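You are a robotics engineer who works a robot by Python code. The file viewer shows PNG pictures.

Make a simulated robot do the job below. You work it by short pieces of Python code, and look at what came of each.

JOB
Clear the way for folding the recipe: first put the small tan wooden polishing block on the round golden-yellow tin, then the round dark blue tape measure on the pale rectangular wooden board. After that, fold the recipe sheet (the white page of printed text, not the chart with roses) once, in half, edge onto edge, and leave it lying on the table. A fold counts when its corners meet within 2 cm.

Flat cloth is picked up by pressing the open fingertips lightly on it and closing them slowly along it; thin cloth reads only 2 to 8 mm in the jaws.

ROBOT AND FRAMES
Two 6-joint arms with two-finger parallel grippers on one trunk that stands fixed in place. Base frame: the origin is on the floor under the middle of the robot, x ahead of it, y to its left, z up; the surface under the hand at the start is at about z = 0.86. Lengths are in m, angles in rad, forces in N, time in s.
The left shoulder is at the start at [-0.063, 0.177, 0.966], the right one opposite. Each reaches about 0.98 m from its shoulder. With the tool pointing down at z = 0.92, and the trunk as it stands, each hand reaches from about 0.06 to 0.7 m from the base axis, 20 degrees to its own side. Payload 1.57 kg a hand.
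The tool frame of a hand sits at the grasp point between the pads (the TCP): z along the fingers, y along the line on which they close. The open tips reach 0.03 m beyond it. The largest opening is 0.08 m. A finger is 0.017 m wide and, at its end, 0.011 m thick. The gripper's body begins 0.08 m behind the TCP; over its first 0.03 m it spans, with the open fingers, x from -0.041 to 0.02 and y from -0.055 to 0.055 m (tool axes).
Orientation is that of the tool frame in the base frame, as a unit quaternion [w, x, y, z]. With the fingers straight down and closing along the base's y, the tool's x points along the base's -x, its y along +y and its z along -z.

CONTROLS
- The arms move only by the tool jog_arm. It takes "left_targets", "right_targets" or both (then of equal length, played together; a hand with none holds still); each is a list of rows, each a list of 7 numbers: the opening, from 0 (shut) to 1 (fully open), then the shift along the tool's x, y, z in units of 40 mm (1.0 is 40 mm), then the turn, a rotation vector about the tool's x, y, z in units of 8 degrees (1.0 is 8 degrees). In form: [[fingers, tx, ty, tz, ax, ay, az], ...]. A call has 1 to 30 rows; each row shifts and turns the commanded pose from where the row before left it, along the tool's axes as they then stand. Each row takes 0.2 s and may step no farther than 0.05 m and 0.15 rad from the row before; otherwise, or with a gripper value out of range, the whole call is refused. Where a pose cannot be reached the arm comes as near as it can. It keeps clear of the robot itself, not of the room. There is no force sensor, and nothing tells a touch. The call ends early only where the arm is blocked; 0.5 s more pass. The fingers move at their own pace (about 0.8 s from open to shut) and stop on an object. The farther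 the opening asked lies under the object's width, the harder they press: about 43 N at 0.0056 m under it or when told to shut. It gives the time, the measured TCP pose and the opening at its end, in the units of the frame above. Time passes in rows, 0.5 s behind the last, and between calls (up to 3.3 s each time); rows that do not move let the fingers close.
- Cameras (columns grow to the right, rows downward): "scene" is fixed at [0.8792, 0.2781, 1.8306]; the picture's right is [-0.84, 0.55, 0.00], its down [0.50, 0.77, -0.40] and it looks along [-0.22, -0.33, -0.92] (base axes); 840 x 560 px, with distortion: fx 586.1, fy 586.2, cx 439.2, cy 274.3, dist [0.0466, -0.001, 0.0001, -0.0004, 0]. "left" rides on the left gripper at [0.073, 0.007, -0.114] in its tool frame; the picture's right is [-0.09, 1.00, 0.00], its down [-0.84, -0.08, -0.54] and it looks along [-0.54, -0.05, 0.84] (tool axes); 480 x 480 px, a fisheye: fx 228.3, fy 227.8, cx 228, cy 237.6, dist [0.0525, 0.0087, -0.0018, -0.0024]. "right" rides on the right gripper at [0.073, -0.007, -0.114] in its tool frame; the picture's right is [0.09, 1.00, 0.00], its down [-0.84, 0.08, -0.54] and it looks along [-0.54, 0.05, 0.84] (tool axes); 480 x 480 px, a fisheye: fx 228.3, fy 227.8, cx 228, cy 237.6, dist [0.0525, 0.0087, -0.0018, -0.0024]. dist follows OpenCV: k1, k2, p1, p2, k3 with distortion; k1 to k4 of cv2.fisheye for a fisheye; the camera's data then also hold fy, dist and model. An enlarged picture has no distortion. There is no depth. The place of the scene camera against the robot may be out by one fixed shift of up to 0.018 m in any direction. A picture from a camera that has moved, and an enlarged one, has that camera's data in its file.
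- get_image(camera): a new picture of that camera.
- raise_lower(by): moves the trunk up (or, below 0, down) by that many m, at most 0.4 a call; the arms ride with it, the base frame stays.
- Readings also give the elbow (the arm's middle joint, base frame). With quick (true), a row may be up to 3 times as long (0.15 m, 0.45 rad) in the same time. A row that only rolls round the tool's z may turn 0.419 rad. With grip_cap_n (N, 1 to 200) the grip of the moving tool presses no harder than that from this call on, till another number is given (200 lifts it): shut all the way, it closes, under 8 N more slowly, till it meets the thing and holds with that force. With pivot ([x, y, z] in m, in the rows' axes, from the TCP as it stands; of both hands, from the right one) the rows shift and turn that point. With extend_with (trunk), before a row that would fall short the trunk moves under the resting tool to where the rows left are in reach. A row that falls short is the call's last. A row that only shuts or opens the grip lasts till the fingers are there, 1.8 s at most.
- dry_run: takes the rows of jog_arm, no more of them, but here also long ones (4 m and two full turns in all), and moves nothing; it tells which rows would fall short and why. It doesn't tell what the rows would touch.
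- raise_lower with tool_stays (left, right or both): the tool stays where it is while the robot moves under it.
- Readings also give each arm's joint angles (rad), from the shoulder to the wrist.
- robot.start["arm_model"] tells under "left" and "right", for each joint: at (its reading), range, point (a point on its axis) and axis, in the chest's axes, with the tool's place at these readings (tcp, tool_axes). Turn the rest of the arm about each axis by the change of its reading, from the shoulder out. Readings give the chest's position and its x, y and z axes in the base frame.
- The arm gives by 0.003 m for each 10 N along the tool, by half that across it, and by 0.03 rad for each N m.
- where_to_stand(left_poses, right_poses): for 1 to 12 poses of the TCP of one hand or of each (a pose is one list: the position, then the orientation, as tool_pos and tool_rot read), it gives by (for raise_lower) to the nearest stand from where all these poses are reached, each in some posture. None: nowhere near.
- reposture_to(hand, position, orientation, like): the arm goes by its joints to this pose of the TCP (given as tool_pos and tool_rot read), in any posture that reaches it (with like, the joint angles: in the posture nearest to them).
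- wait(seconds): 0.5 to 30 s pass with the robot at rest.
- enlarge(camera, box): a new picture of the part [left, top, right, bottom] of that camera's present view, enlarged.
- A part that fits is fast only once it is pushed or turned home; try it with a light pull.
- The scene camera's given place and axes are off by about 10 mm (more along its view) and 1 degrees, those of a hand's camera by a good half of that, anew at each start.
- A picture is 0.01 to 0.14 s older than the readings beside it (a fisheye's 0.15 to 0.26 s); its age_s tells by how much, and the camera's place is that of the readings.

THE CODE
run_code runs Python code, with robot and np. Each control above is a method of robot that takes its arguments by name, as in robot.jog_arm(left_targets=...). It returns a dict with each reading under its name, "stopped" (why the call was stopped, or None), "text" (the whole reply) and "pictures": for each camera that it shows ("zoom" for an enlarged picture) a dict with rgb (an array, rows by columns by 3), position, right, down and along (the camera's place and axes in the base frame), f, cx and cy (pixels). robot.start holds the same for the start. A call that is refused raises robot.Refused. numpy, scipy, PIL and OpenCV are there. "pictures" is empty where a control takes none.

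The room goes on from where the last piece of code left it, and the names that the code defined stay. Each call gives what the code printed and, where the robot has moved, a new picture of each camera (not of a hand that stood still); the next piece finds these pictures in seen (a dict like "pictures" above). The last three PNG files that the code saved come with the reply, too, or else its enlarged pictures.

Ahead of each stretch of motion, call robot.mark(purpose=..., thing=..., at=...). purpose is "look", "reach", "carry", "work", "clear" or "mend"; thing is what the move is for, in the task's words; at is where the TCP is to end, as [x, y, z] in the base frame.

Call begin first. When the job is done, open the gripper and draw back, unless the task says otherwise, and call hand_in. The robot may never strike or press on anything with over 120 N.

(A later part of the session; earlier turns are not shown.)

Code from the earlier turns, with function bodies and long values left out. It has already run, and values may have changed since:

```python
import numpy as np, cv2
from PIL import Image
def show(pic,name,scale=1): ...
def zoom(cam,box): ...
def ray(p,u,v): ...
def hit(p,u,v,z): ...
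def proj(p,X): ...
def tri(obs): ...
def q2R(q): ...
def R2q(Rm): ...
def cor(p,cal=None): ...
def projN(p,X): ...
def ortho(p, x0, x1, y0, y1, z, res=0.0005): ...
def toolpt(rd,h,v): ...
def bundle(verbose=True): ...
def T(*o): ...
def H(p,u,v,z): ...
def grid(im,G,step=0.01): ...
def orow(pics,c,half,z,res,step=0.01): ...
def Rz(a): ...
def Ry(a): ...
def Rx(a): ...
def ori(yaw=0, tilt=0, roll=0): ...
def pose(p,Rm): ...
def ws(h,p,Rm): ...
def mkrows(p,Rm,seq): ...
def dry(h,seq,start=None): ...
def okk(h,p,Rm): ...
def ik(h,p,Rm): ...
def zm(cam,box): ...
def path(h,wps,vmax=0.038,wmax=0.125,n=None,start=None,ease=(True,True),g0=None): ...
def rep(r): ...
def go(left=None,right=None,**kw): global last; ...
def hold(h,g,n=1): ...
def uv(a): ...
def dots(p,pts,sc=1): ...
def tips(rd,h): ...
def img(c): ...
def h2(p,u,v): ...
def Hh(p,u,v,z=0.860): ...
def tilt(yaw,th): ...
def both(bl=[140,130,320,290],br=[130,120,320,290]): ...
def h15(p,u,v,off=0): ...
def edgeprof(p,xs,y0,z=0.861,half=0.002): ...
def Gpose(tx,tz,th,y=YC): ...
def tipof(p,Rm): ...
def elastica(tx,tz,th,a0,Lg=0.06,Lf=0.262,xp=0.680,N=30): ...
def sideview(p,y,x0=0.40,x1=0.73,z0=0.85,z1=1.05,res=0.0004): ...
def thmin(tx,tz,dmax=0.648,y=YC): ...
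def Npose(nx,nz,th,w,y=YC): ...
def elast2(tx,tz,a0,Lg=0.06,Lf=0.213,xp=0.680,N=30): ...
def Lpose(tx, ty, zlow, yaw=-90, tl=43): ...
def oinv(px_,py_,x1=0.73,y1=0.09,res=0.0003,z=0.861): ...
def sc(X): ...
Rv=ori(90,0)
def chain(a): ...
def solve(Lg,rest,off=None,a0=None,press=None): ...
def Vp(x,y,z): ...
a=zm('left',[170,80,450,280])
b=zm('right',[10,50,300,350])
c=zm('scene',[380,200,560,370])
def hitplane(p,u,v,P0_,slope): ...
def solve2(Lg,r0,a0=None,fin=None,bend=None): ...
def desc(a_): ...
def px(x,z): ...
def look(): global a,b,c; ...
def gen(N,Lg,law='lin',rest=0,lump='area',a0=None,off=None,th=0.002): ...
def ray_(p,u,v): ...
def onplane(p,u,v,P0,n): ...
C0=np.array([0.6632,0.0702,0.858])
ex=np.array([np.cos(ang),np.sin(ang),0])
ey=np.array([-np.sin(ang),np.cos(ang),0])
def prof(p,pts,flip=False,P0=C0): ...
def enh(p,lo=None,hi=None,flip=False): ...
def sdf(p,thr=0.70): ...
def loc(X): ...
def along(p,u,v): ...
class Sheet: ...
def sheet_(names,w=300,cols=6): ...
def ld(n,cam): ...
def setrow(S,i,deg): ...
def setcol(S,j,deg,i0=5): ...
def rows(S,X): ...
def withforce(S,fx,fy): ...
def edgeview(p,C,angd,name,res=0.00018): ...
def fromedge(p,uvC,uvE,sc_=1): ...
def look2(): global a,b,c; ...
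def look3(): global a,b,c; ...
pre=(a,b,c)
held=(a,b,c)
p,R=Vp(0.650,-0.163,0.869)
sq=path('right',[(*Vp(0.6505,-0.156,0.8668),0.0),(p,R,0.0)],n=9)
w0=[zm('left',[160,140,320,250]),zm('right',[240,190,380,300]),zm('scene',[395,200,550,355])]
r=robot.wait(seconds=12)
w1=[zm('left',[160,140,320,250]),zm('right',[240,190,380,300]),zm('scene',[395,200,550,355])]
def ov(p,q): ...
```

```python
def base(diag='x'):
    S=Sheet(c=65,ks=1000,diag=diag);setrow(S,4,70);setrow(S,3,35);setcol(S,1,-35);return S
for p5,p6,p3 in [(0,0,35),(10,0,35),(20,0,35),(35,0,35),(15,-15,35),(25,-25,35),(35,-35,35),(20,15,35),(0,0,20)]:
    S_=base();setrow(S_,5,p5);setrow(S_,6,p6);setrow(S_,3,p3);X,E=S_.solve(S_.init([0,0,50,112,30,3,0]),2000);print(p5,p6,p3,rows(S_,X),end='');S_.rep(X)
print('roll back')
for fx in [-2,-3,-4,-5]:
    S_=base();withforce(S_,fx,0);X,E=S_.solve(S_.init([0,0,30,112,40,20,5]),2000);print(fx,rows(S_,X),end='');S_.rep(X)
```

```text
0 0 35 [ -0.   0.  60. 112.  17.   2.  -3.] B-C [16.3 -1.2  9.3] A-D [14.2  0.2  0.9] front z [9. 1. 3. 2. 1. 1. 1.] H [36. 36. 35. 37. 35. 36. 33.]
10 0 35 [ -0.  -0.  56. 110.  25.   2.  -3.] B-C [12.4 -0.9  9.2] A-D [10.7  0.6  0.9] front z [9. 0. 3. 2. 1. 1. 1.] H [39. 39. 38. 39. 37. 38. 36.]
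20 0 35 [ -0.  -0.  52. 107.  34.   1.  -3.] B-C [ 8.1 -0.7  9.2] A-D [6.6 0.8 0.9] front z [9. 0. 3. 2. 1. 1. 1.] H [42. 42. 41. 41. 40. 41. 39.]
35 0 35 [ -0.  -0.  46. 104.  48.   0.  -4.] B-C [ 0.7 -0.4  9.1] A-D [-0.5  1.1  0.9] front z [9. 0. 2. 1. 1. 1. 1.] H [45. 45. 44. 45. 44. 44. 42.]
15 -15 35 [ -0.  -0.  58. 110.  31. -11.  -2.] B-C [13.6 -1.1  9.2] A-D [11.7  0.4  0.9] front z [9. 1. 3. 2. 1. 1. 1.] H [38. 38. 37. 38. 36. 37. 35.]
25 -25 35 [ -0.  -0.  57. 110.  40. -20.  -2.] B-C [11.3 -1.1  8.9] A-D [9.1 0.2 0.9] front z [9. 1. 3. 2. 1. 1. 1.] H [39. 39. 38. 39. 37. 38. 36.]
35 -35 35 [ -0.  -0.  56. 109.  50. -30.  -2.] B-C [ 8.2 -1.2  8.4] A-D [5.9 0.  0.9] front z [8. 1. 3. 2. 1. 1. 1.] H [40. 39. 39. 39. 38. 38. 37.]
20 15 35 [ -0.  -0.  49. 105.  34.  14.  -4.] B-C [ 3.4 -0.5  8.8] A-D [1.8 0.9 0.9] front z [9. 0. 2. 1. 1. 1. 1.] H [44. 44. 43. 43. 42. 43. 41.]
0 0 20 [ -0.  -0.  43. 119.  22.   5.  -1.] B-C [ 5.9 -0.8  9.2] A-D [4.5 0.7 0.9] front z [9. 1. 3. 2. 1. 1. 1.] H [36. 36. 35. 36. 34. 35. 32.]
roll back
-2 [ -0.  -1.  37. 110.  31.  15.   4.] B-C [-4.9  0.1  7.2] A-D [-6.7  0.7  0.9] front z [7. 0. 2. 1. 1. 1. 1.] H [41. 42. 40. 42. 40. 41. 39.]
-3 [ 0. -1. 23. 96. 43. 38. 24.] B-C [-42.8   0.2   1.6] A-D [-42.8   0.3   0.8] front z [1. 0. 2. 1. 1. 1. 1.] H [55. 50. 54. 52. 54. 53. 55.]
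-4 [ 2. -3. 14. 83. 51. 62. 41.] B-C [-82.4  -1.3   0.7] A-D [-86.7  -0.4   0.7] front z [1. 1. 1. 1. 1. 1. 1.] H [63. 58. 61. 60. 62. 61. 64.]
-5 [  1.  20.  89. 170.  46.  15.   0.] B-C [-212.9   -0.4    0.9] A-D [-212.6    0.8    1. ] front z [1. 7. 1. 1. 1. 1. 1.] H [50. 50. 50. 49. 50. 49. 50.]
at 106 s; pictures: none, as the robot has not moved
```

```python
def pinch_sim(diag,case,j=2,Y=35,D=22):
    S=base(diag);X,_=S.solve(S.init([0,0,60,112,20,3,0]),2000);nj=S.nj;h=S.h
    # bring to a frame with bottom square
    Yv=S.rep(X);X=Yv.reshape(-1,3)/h;X0=X.copy();I=S.Hn[:,:2]//nj
    def step(t6,z6,tb,stop,z4=None):
        def ex_(X):
            g=np.zeros_like(X);e=0;K=400
            def tie(i,k,v,one=0):
                nonlocal e
                d=X[i,k]-v
                if one and d*one>0: return
                e+=.5*K*d*d;g[i,k]+=K*d
            tie(6*nj+j,0,t6/h);tie(6*nj+j,1,X0[6*nj+j,1]);tie(6*nj+j,2,z6/h);tie(7*nj+j,2,z6/h,-1)
            for jj in (j-1,j+1): tie(2*nj+jj,0,X0[2*nj+jj,0]+tb/h);tie(2*nj+jj,1,X0[2*nj+jj,1])
            if stop is not None: tie(4*nj+j,0,stop/h,1)
            return e,g
        S.extra=ex_
    def flow(X):
        th,_=S.ang(X);d=th-S.th0;S.th0=np.clip(S.th0+np.sign(d)*np.maximum(abs(d)-np.radians(Y),0),-np.radians(70),np.radians(70))
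    for t6,z6 in [(-62,15),(-70,8),(-75,1)]:
        step(t6,z6,0,None);X,_=S.solve(X,800)
    stop=X[4*nj+j,0]*h-2
    for d in np.linspace(4,D,5):
        step(-75-d,1,0 if case=='stay' else -d,stop);X,_=S.solve(X,800);flow(X)
    th,_=S.ang(X);print(' held',rows(S,X),'v5 row',np.round(np.degrees(th[(I[:,0]==5)&(I[:,1]==5)])))
    S.extra=None;X,_=S.solve(X,3000);print(' free',rows(S,X),end='');S.rep(X)
for diag in ['x','a']:
    for case in ['stay','move']:
        print(diag,case);pinch_sim(diag,case)
```

```text
x stay
 B-C [16.3 -1.2  9.3] A-D [14.2  0.2  0.9] front z [9. 1. 3. 2. 1. 1. 1.] H [36. 36. 35. 37. 35. 36. 33.]
 held [  1.  -2.  22. 123.  72. -23.  -9.] v5 row [95. 87. 87. 60. 60. 41.]
 free [ -0.  -0.  46. 104.  49.  -2.  -3.] B-C [-4.7  4.9  9. ] A-D [4.2 6.6 0.9] front z [9. 0. 2. 1. 1. 1. 1.] H [49. 47. 46. 45. 42. 41. 38.]
x move
 B-C [16.3 -1.2  9.3] A-D [14.2  0.2  0.9] front z [9. 1. 3. 2. 1. 1. 1.] H [36. 36. 35. 37. 35. 36. 33.]
 held [ -0.   4.  60. 119.  38. -39.  -7.] v5 row [50. 49. 49. 31. 31. 17.]
 free [ -0.   0.  60. 111.  23.  -5.  -3.] B-C [14.4 -0.3  9. ] A-D [14.1  1.   0.9] front z [9. 1. 3. 2. 1. 1. 1.] H [38. 37. 37. 37. 35. 36. 32.]
a stay
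 B-C [ 26.8 -16.1   7. ] A-D [  5.  -14.1   1. ] front z [7. 0. 3. 2. 1. 1. 1.] H [39. 37. 35. 34. 34. 34. 34.]
 held [  1.  -2.  20. 114.  74. -26.  -8.] v5 row [71. 79. 77. 74. 72. 71.]
 free [ -0.  -0.  45. 103.  51.  -4.  -4.] B-C [  7.4 -11.1   4.4] A-D [-8.5 -9.9  1. ] front z [4. 0. 4. 2. 1. 1. 1.] H [44. 43. 43. 43. 43. 43. 43.]
a move
 B-C [ 26.8 -16.1   7. ] A-D [  5.  -14.1   1. ] front z [7. 0. 3. 2. 1. 1. 1.] H [39. 37. 35. 34. 34. 34. 34.]
 held [  0.   5.  51. 118.  33. -37.  -7.] v5 row [30. 37. 35. 34. 32. 30.]
 free [ -0.   1.  61. 111.  17.  -5.  -2.] B-C [ 27.1 -15.9   4.9] A-D [  6.1 -14.4   1. ] front z [5. 0. 4. 2. 1. 1. 1.] H [40. 37. 36. 34. 33. 33. 33.]
at 106 s; pictures: none, as the robot has not moved
```

```python
NL=T(h2(w1[0],67,517),h2(w1[2],1341,684));NR=T(h2(w1[1],803,543),h2(w1[2],790,70));print(NL,NR,loc(NL[0]),loc(NR[0]))
Bx=T(h2(w1[0],877,311),h2(w1[2],847,1062));Cx=T(h2(w1[0],757,237),h2(w1[2],920,1049));print(Bx,Cx,(Bx[0]-Cx[0])*1000,np.linalg.norm(Bx[0]-Cx[0]))
def L2B(xl,yl): return C0[:2]+xl/1000*ex[:2]+yl/1000*ey[:2]
print(L2B(-92,-55));print(np.round(ori(96,0),3))
```

```text
(array([0.5388, 0.0579, 0.8941]), [0.0001, 0.0001]) (array([ 0.5576, -0.1494,  0.8906]), [0.0011, 0.0011]) [-125.021     1.4369   33.0828] [-129.0595 -206.6778   29.5704]
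(array([0.6827, 0.0681, 0.8736]), [0.0001, 0.0001]) (array([0.6636, 0.0715, 0.8594]), [0.0001, 0.0001]) [19.1632 -3.3351 14.1538] 0.024055785845292818
[0.5778 0.0054]
[[ 0.105 -0.995  0.   ]
 [-0.995 -0.105  0.   ]
 [ 0.     0.    -1.   ]]
at 106 s; pictures: none, as the robot has not moved
```

```python
Rp=ori(95.2,0)
def Pp(xl,ztip,yl=-55): return np.array([*L2B(xl,yl),ztip+0.03]),Rp
tgt=Pp(-91.5,0.8875)
sq=path('right',[(np.array([0.643,-0.160,0.932]),Rv,0.3),(np.array([0.600,-0.055,0.949]),Rp,1.0),(*Pp(-91.5,0.910),1.0),(*tgt,1.0)],n=13)
robot.mark(purpose='mend',thing='recipe sheet',at=[float(v) for v in tgt[0]])
r=go(right=sq,left=hold('left',1.0,len(sq)))
def look4():
    global a,b,c
    a=zm('left',[160,135,320,265]);b=zm('right',[90,20,390,320]);c=zm('scene',[390,195,560,360])
    show(grid(*ortho(c,0.49,0.71,-0.17,0.10,0.861,0.0003)),'s.png');show(np.asarray(a['rgb'])[::-1],'a.png',2.5);show(b,'b.png',2)
look4()
```

```text
left [0.5998 0.1297 0.9609] err mm [-0.2 -0.3  0.9] rot deg [-0.08 -0.01 -0.26] w 0.0799
right [0.5786 0.0067 0.9168] err mm [ 0.3  1.2 -0.7] rot deg [ 0.16  0.01 -0.26] w 0.0799
stopped: None clock 108.8 chest [-0.0933, -0.0007, 0.9708]
at 109 s; pictures: scene, right, s.png, a.png, b.png
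```

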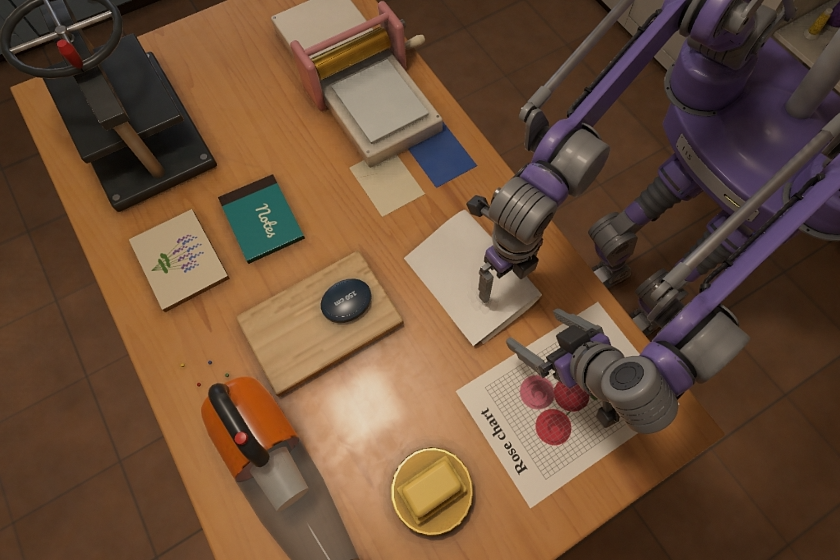

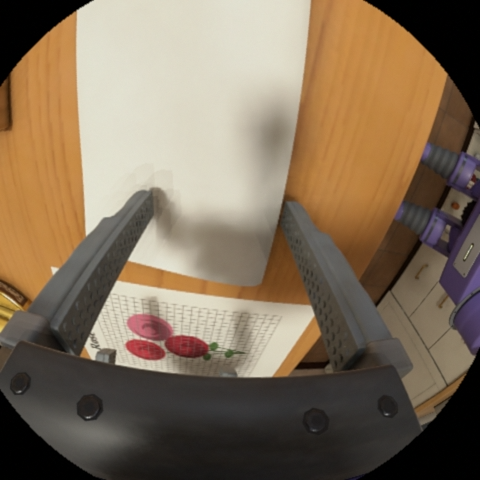

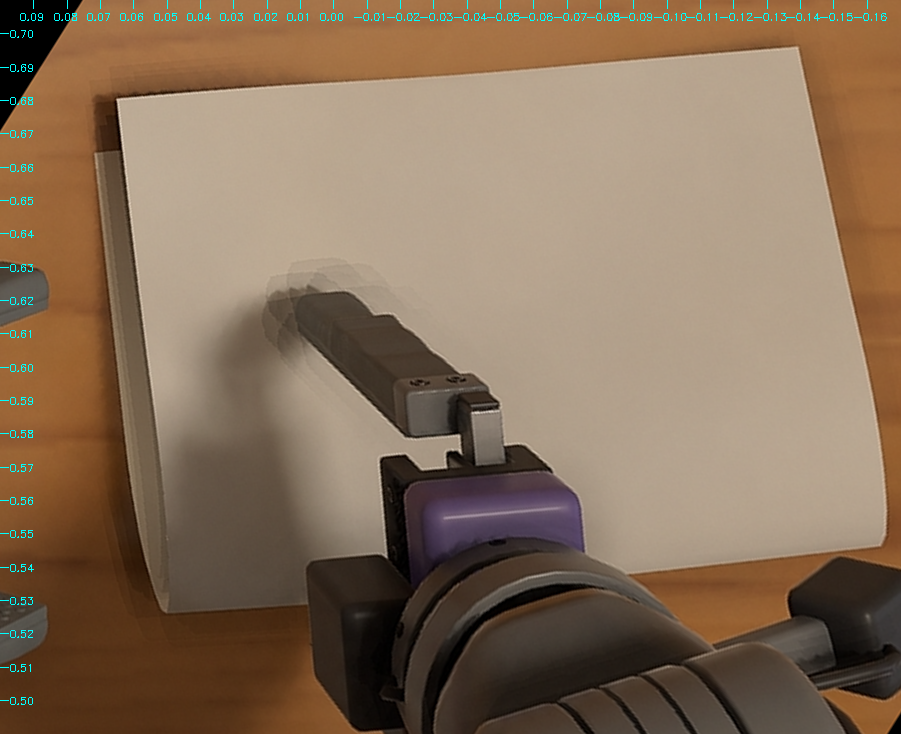

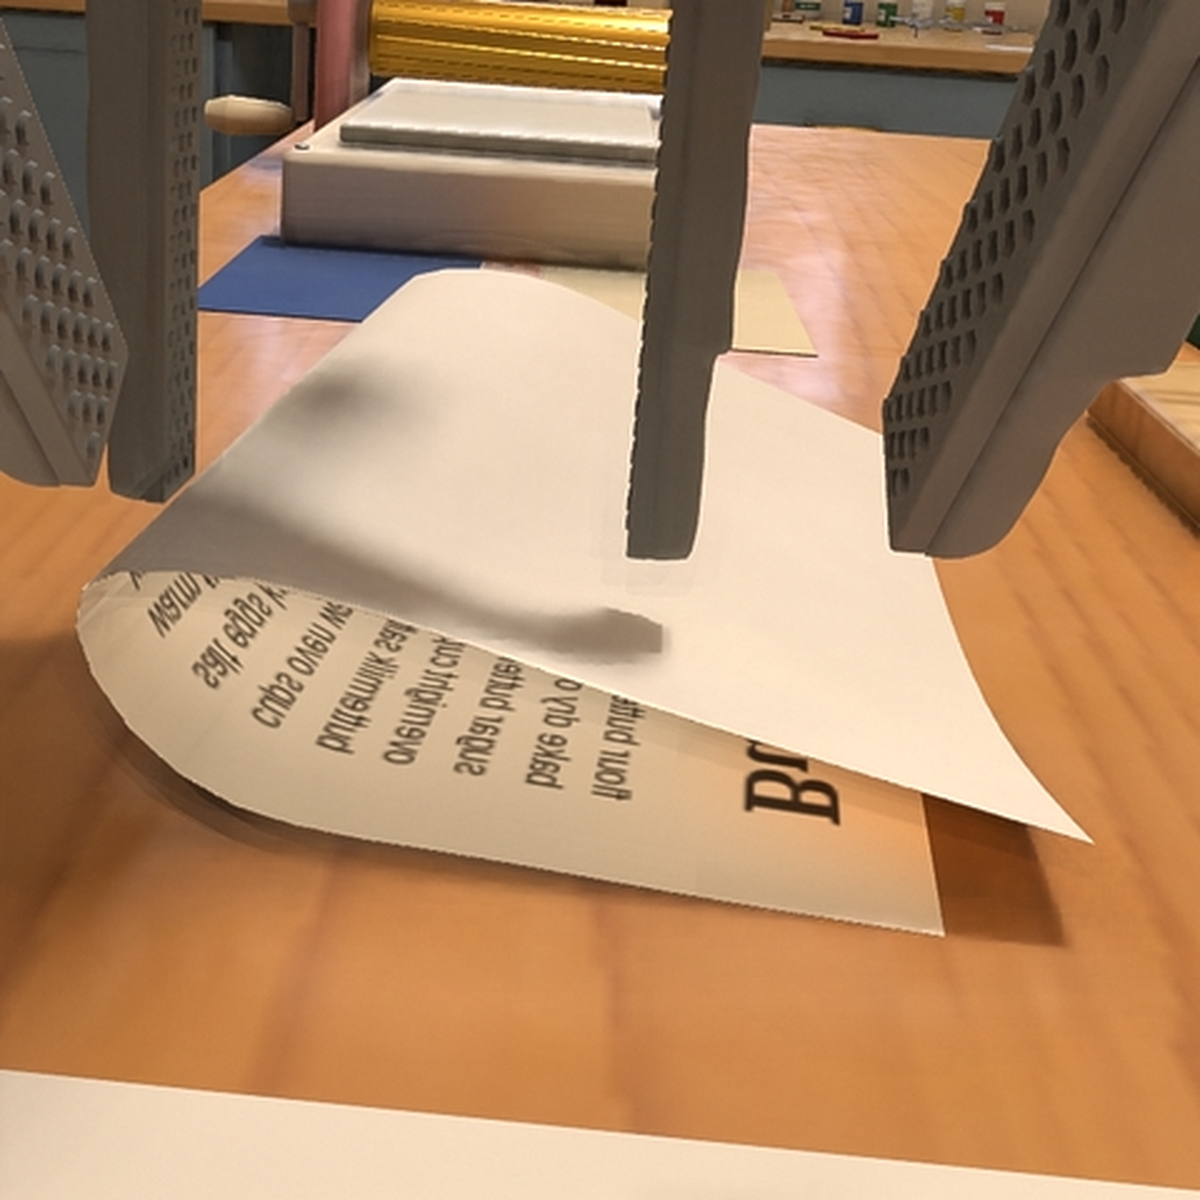

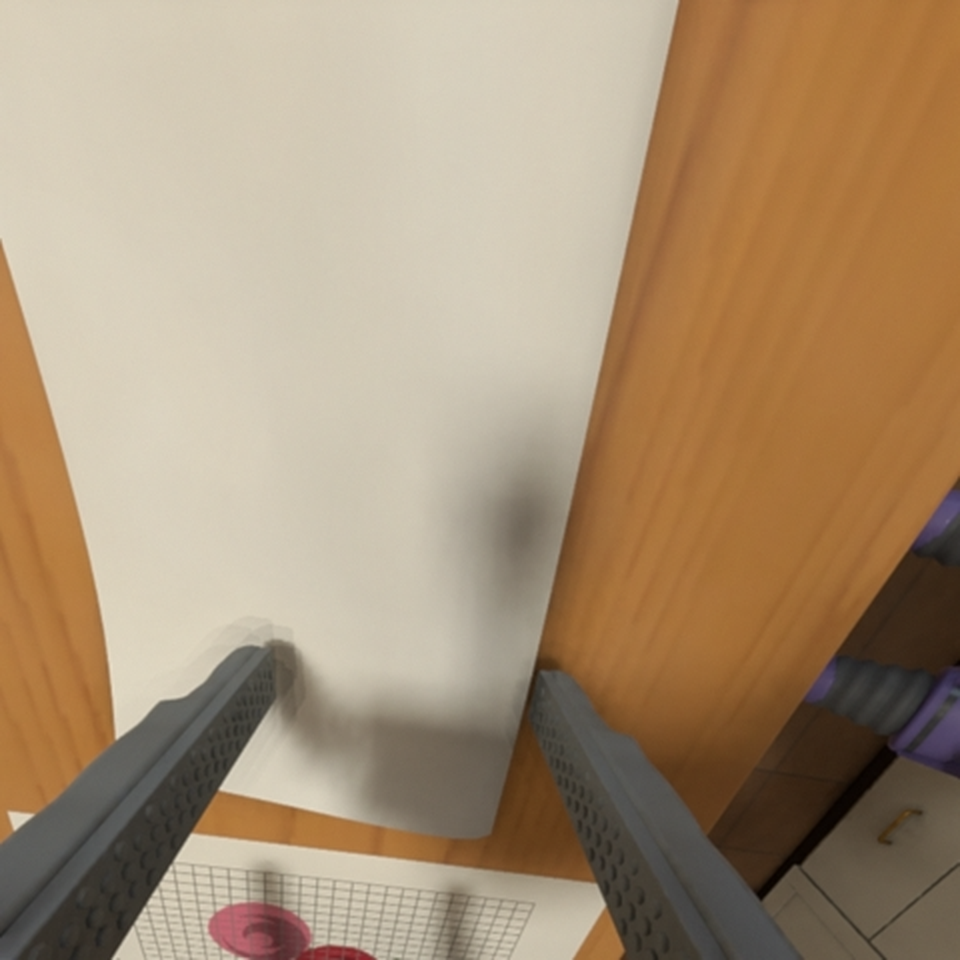

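```python
tgt=Pp(-109,0.8600)
sq=path('right',[(*Pp(-88.3,0.881),1.0),(*Pp(-95.5,0.8735),1.0),(*Pp(-104,0.8665),1.0),(*Pp(-108.5,0.863),1.0),(*tgt,1.0)],n=12)
robot.mark(purpose='mend',thing='recipe sheet',at=[float(v) for v in tgt[0]])
r=go(right=sq,left=hold('left',1.0,len(sq)))
def look4():
    global a,b,c
    a=zm('left',[145,135,305,265]);b=zm('right',[90,20,390,320]);c=zm('scene',[390,195,570,360])
    show(grid(*ortho(c,0.49,0.71,-0.17,0.10,0.861,0.0003)),'s.png');show(np.asarray(a['rgb'])[::-1],'a.png',2.5);show(b,'b.png',2)
look4()
```

```text
left [0.5997 0.1296 0.961 ] err mm [-0.3 -0.4  1. ] rot deg [-0.08 -0.01 -0.26] w 0.0799
right [0.5616 0.0044 0.8907] err mm [0.7 0.8 0.7] rot deg [ 0.16  0.01 -0.26] w 0.0799
stopped: None clock 111.5 chest [-0.0934, -0.0007, 0.9708]
at 112 s; pictures: scene, right, s.png, a.png, b.png
```

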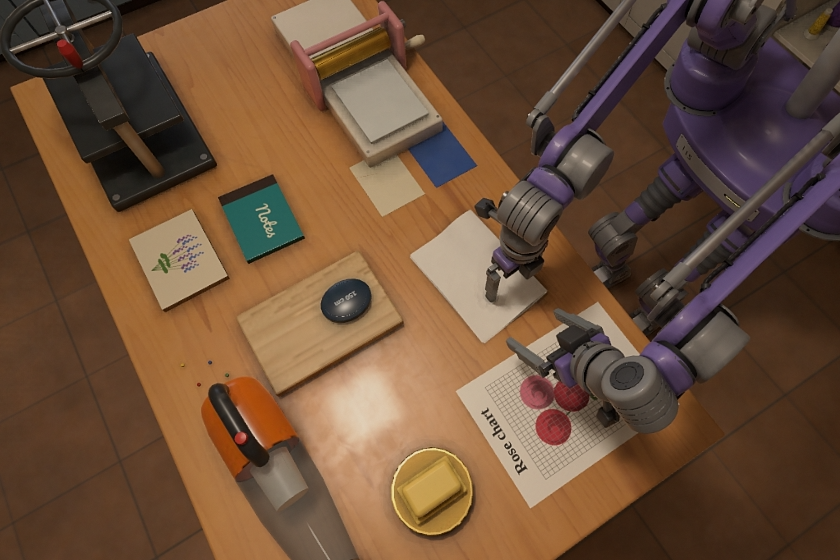

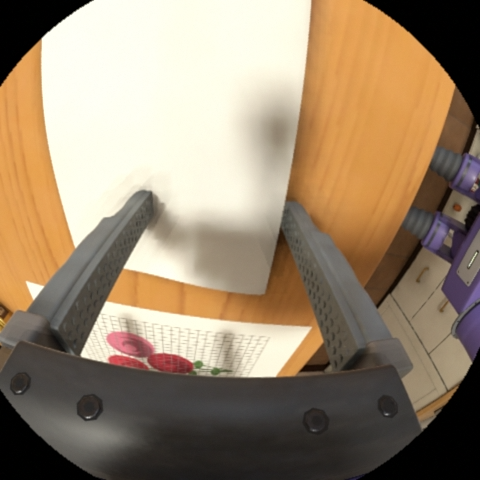

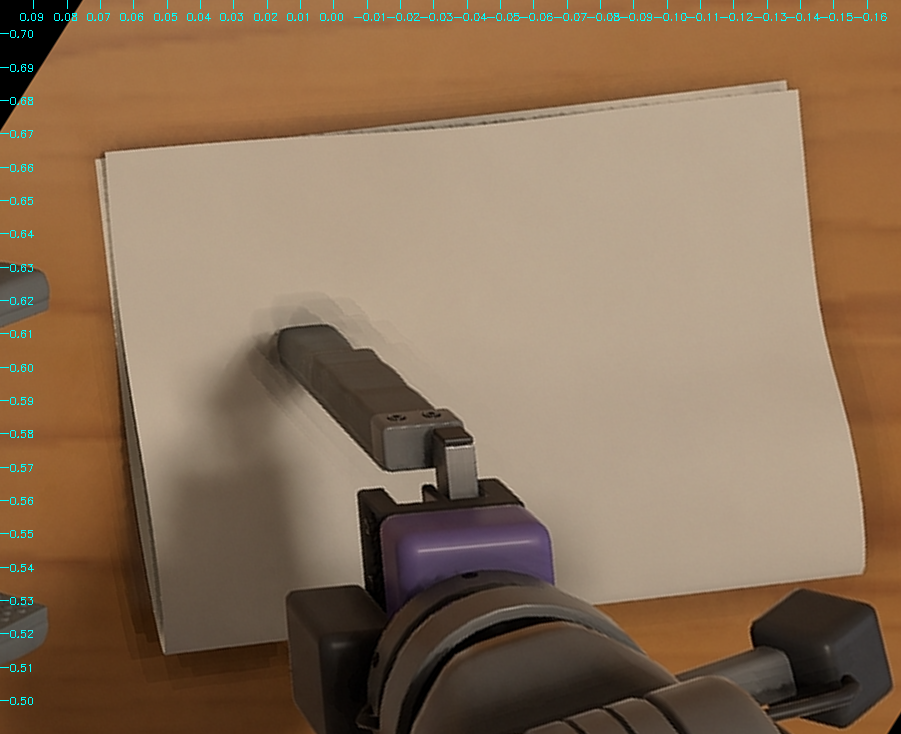

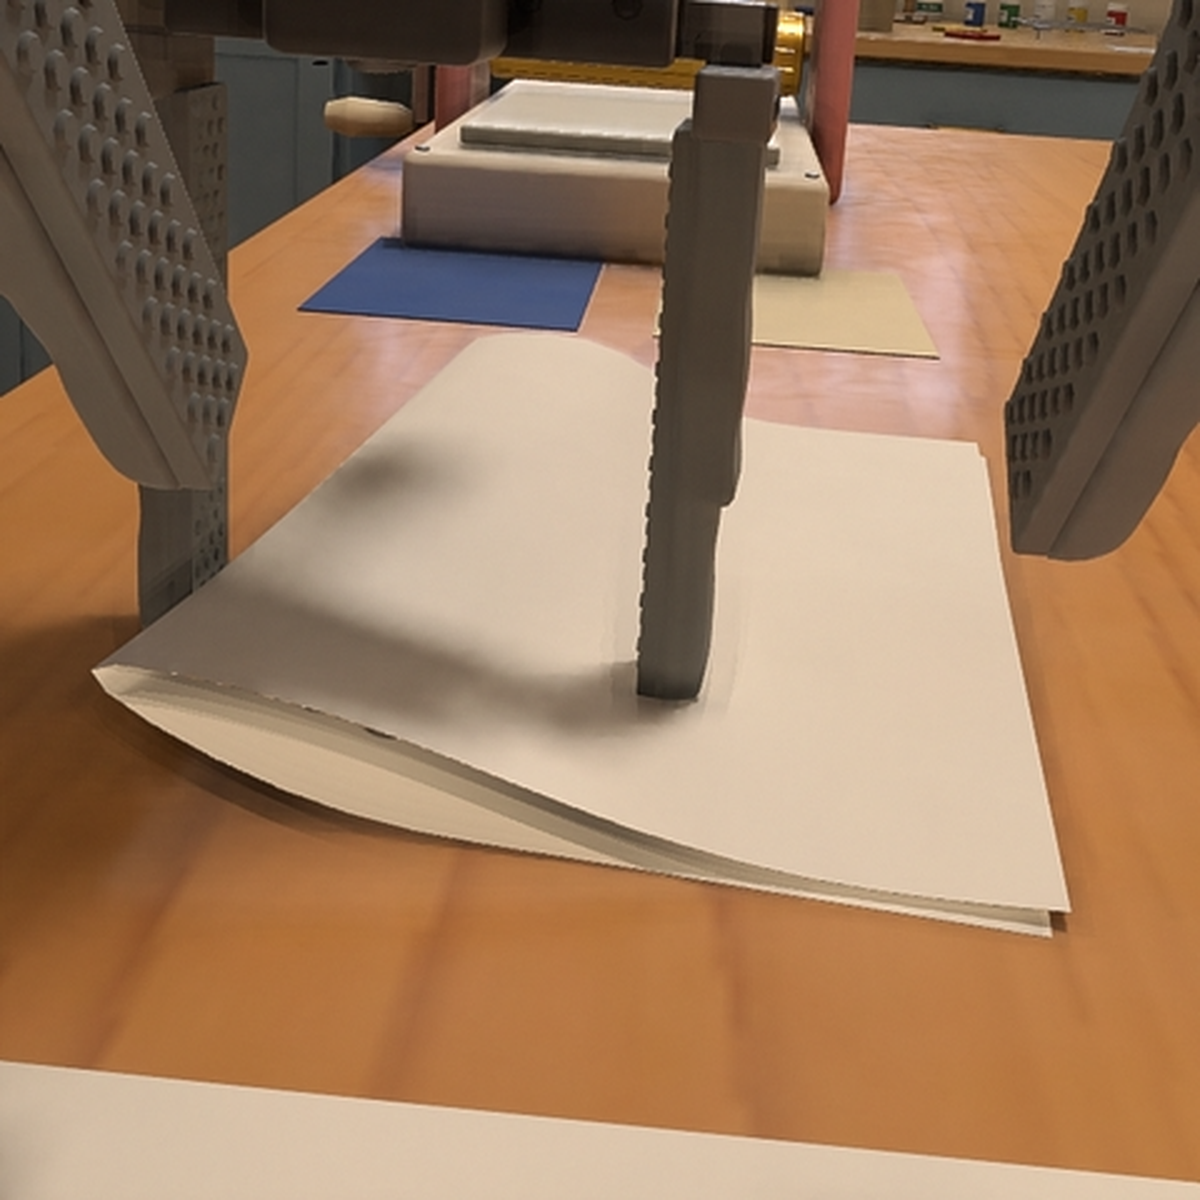

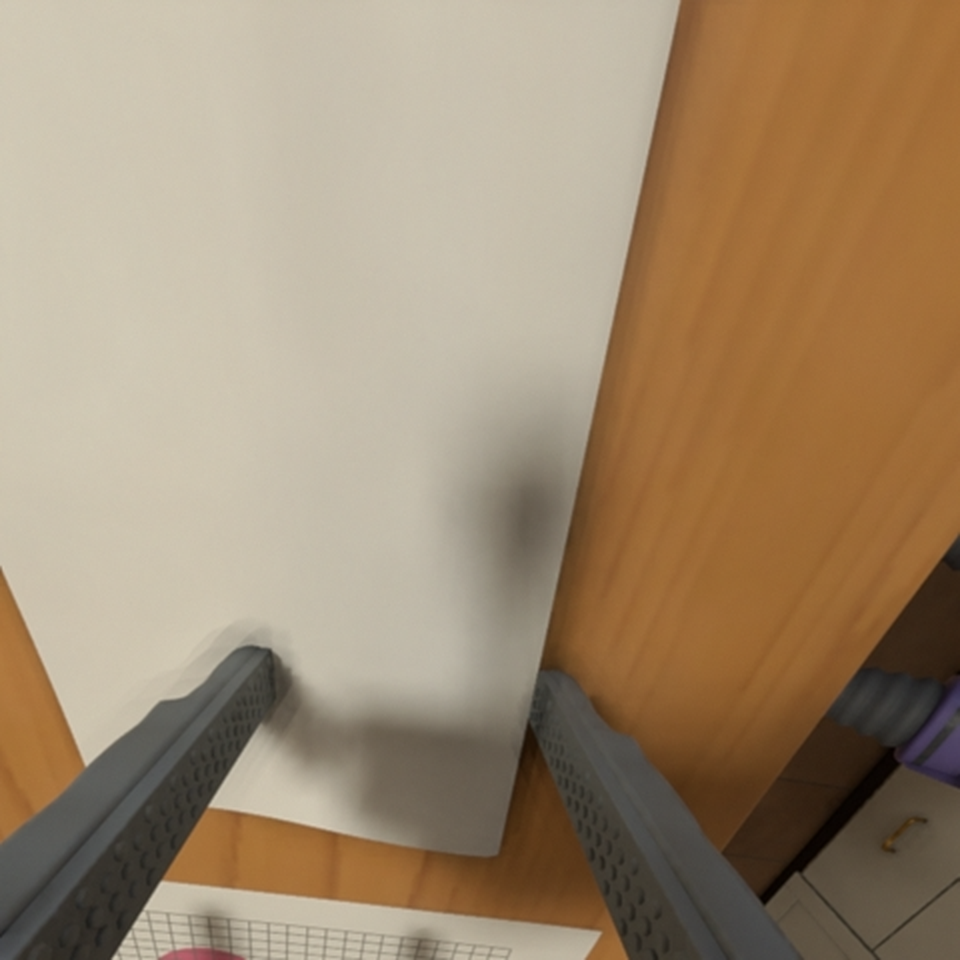

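```python
sq=[(*Pp(-109-2.0*k,0.8600),(80-4.0*k)/80) for k in range(1,6)];sq+=[sq[-1]]
robot.mark(purpose='mend',thing='recipe sheet',at=[float(v) for v in sq[-1][0]])
r=go(right=sq,left=hold('left',1.0,len(sq)))
look4()
```

```text
left [0.5996 0.1297 0.9611] err mm [-0.4 -0.3  1.1] rot deg [-0.08 -0.01 -0.26] w 0.0799
right [0.5507 0.0038 0.8921] err mm [-0.3  1.3  2.1] rot deg [ 0.25 -0.07 -0.01] w 0.0592
stopped: None clock 113.8 chest [-0.0935, -0.0007, 0.9708]
at 114 s; pictures: scene, right, s.png, a.png, b.png
```

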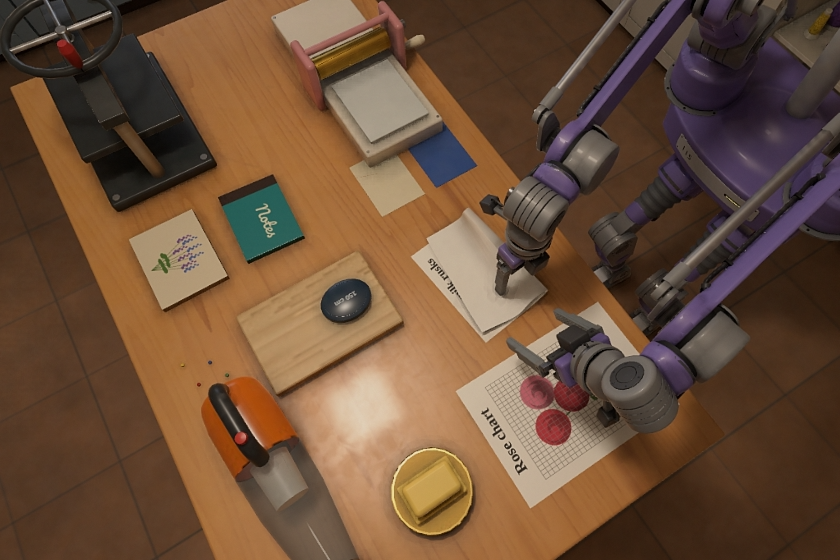

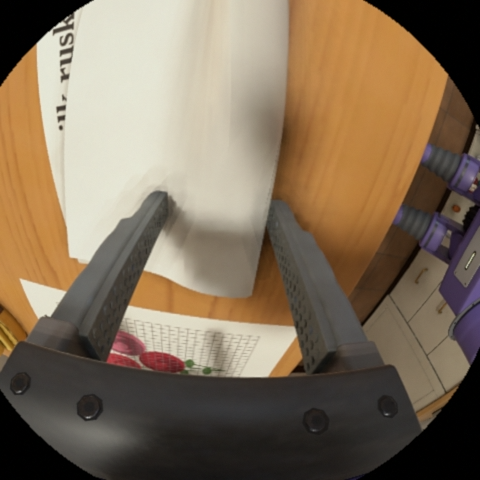

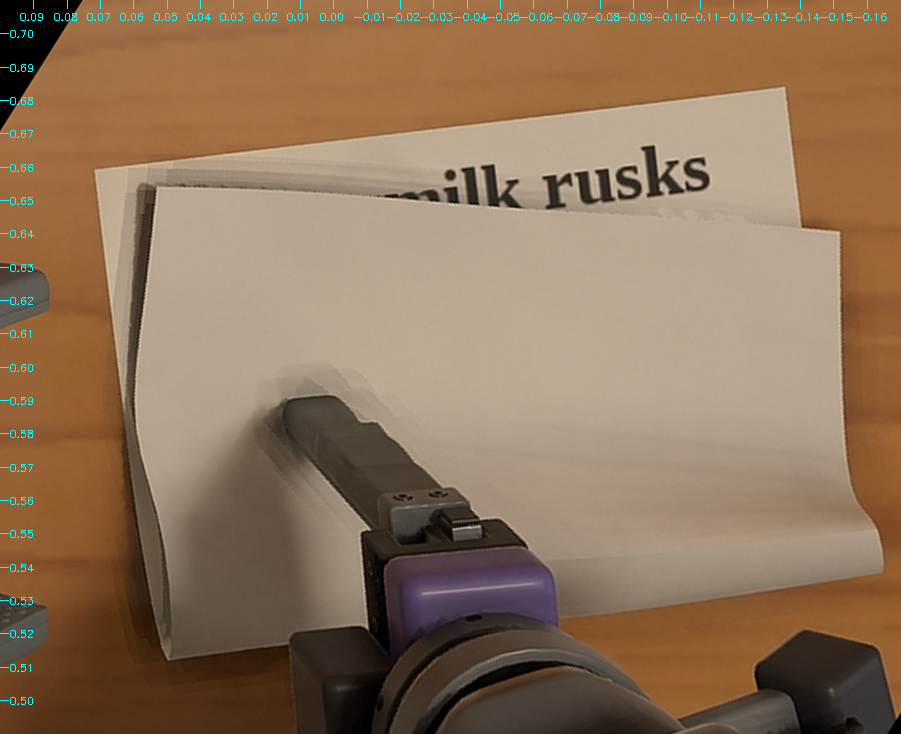

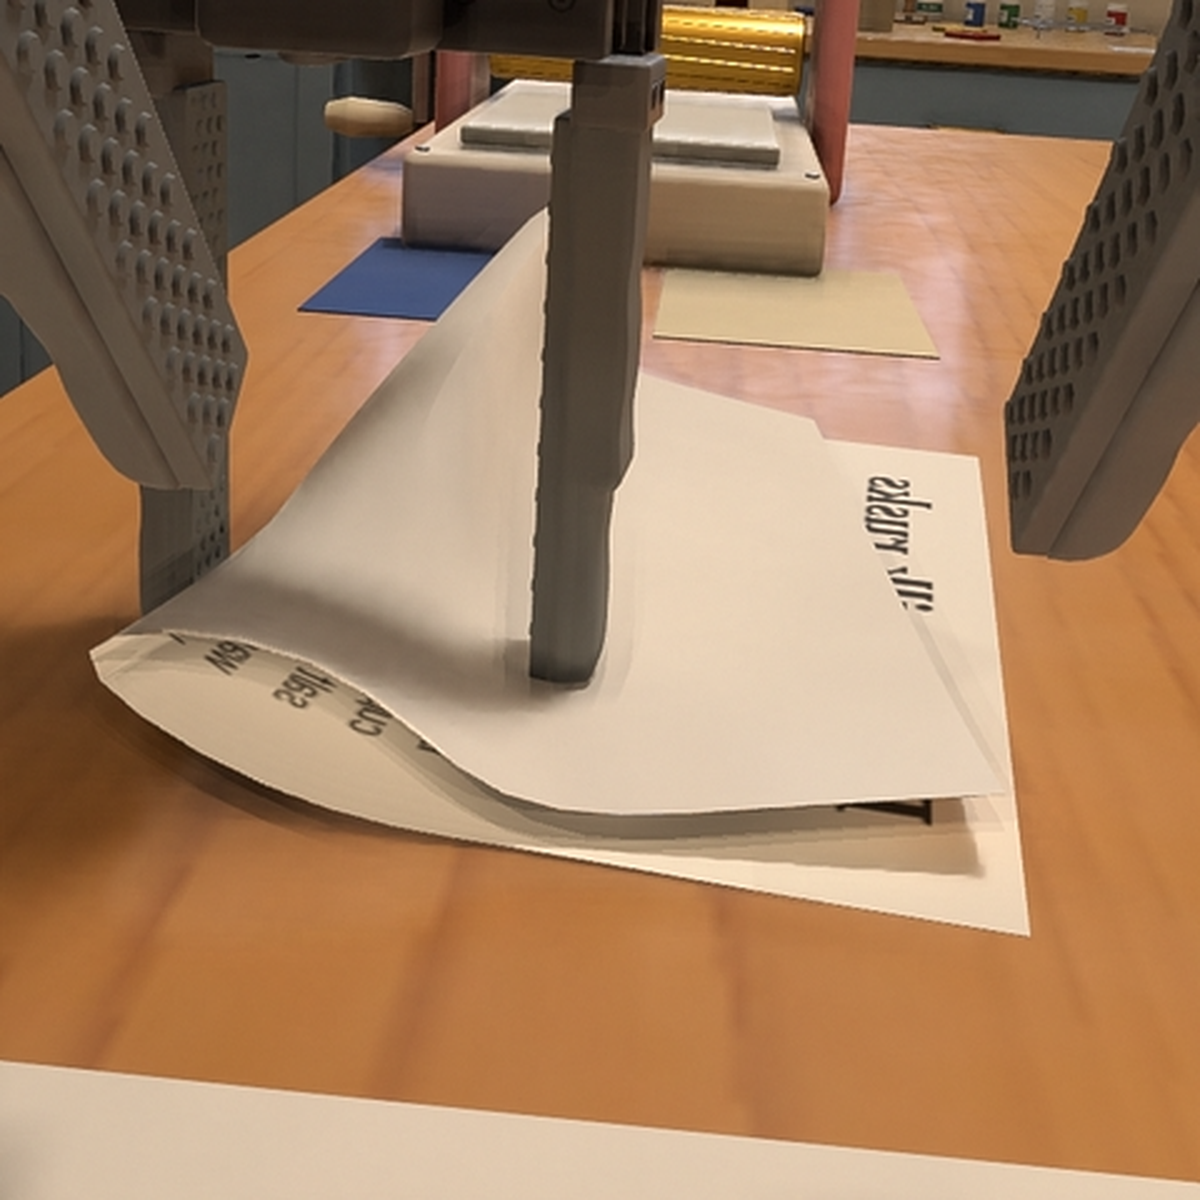

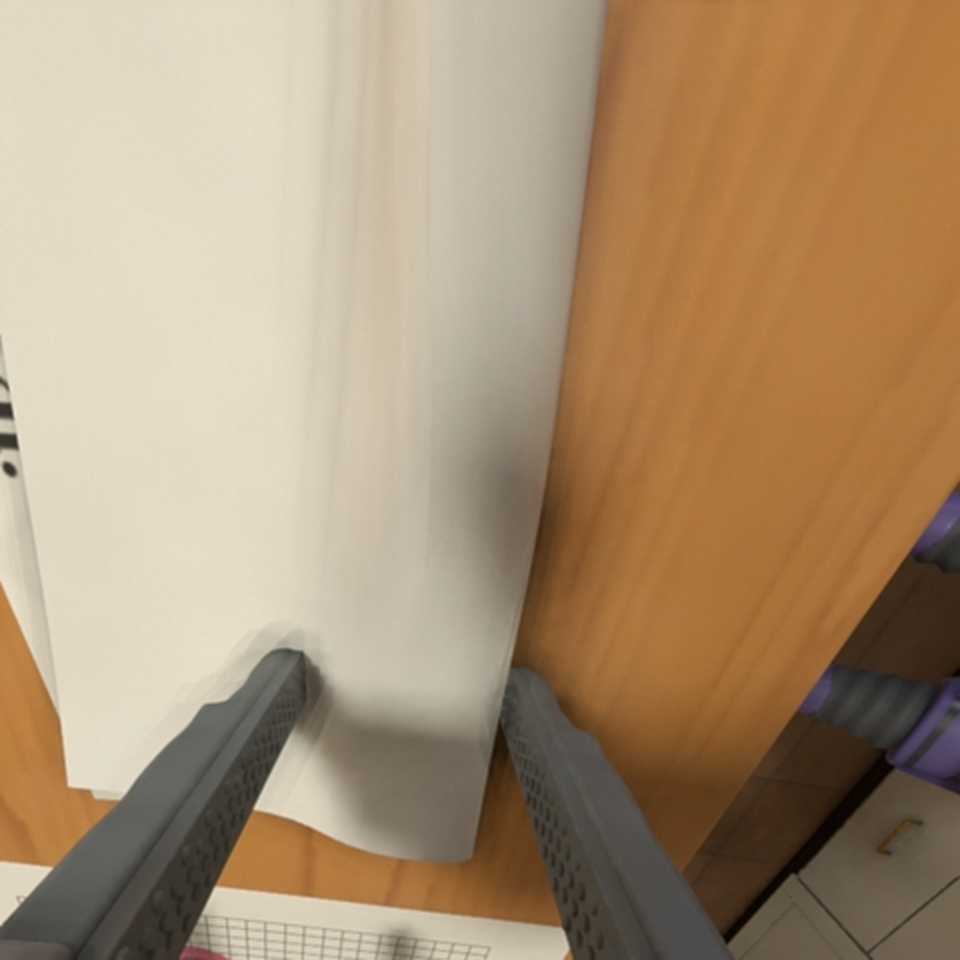

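```python
pin1=(a,b,c)
rf_=img('right');sz2=zm('scene',[415,190,505,270]);rz2=zm('right',[150,0,330,120])
show(sz2,'a.png',1.5);show(rz2,'b.png',2)
C1,an1=np.array([0.6585,0.0712,0.8594]),6.6
show(edgeview(a,C1,an1,'pinch'),'c.png',1.3)
```

```text
at 114 s; pictures: a.png, b.png, c.png
```

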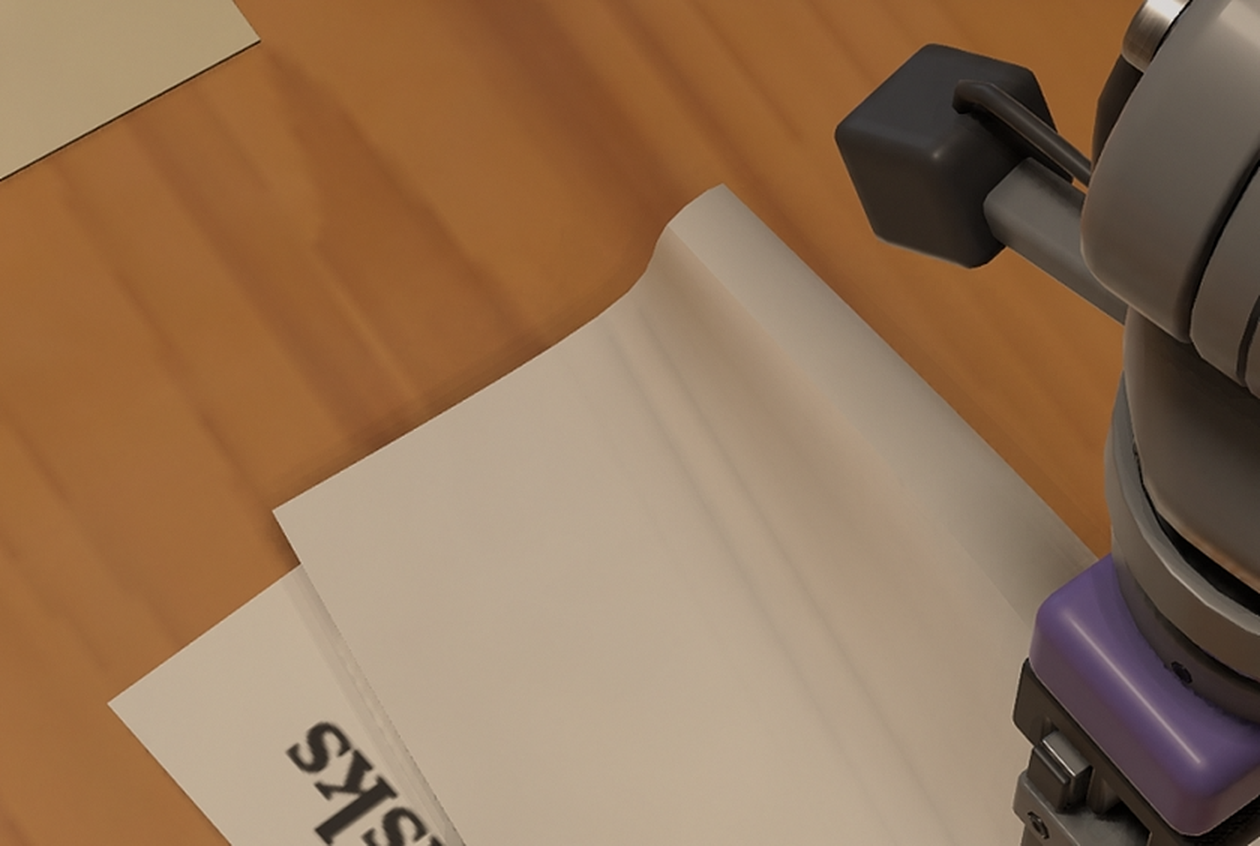

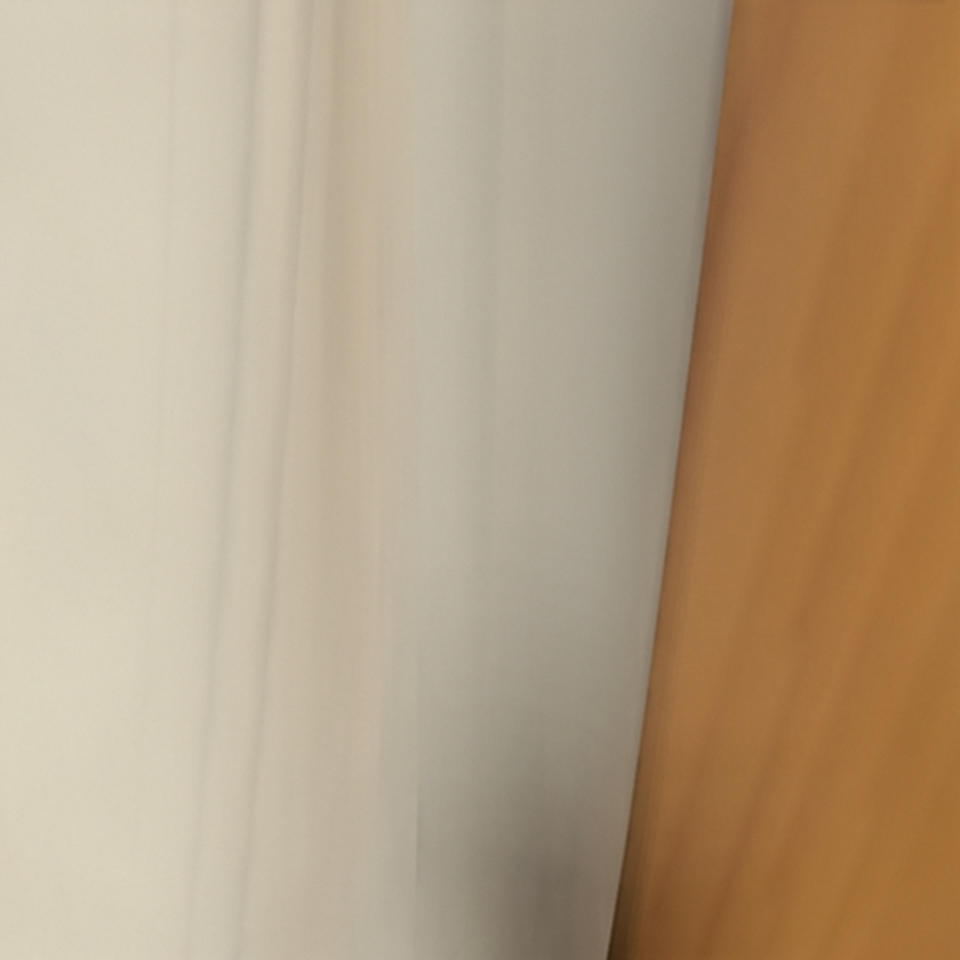

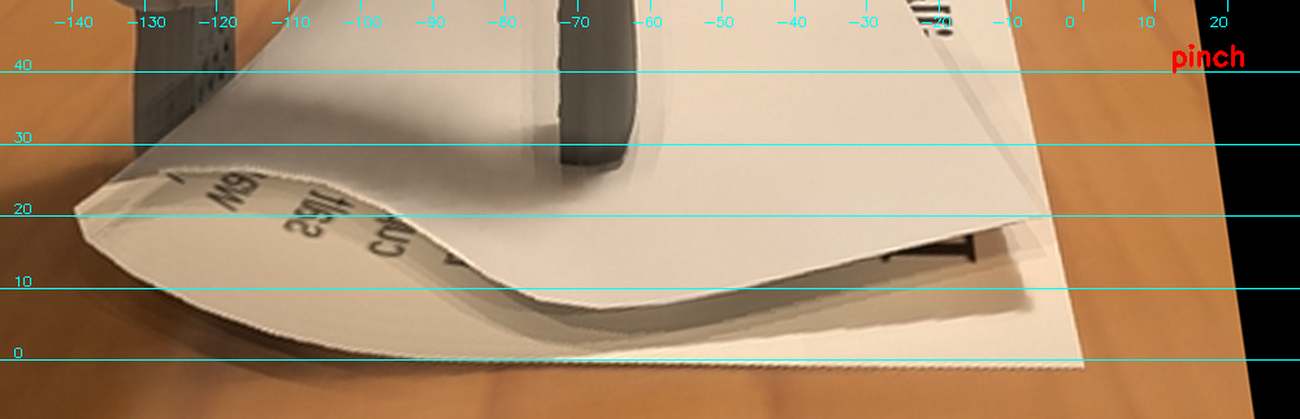

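```python
sq=[(*Pp(-119+2.5*k,0.8603+0.0002*k),(60+5.0*k)/80) for k in range(1,5)]
sq+=path('right',[(*Pp(-107,0.870),1.0),(*Pp(-104,0.890),1.0),(*Pp(-100,0.916),1.0)],start=sq[-1][:2],g0=1.0,n=9)
robot.mark(purpose='clear',thing='recipe sheet',at=[float(v) for v in sq[-1][0]])
r=go(right=sq,left=hold('left',1.0,len(sq)))
look4()
```

```text
left [0.5998 0.1297 0.9609] err mm [-0.2 -0.3  0.9] rot deg [-0.08 -0.01 -0.26] w 0.0799
right [0.5705 0.0054 0.9453] err mm [ 0.7  0.8 -0.7] rot deg [ 0.16  0.01 -0.01] w 0.0795
stopped: None clock 116.8 chest [-0.0933, -0.0007, 0.9708]
at 117 s; pictures: scene, right, s.png, a.png, b.png
```

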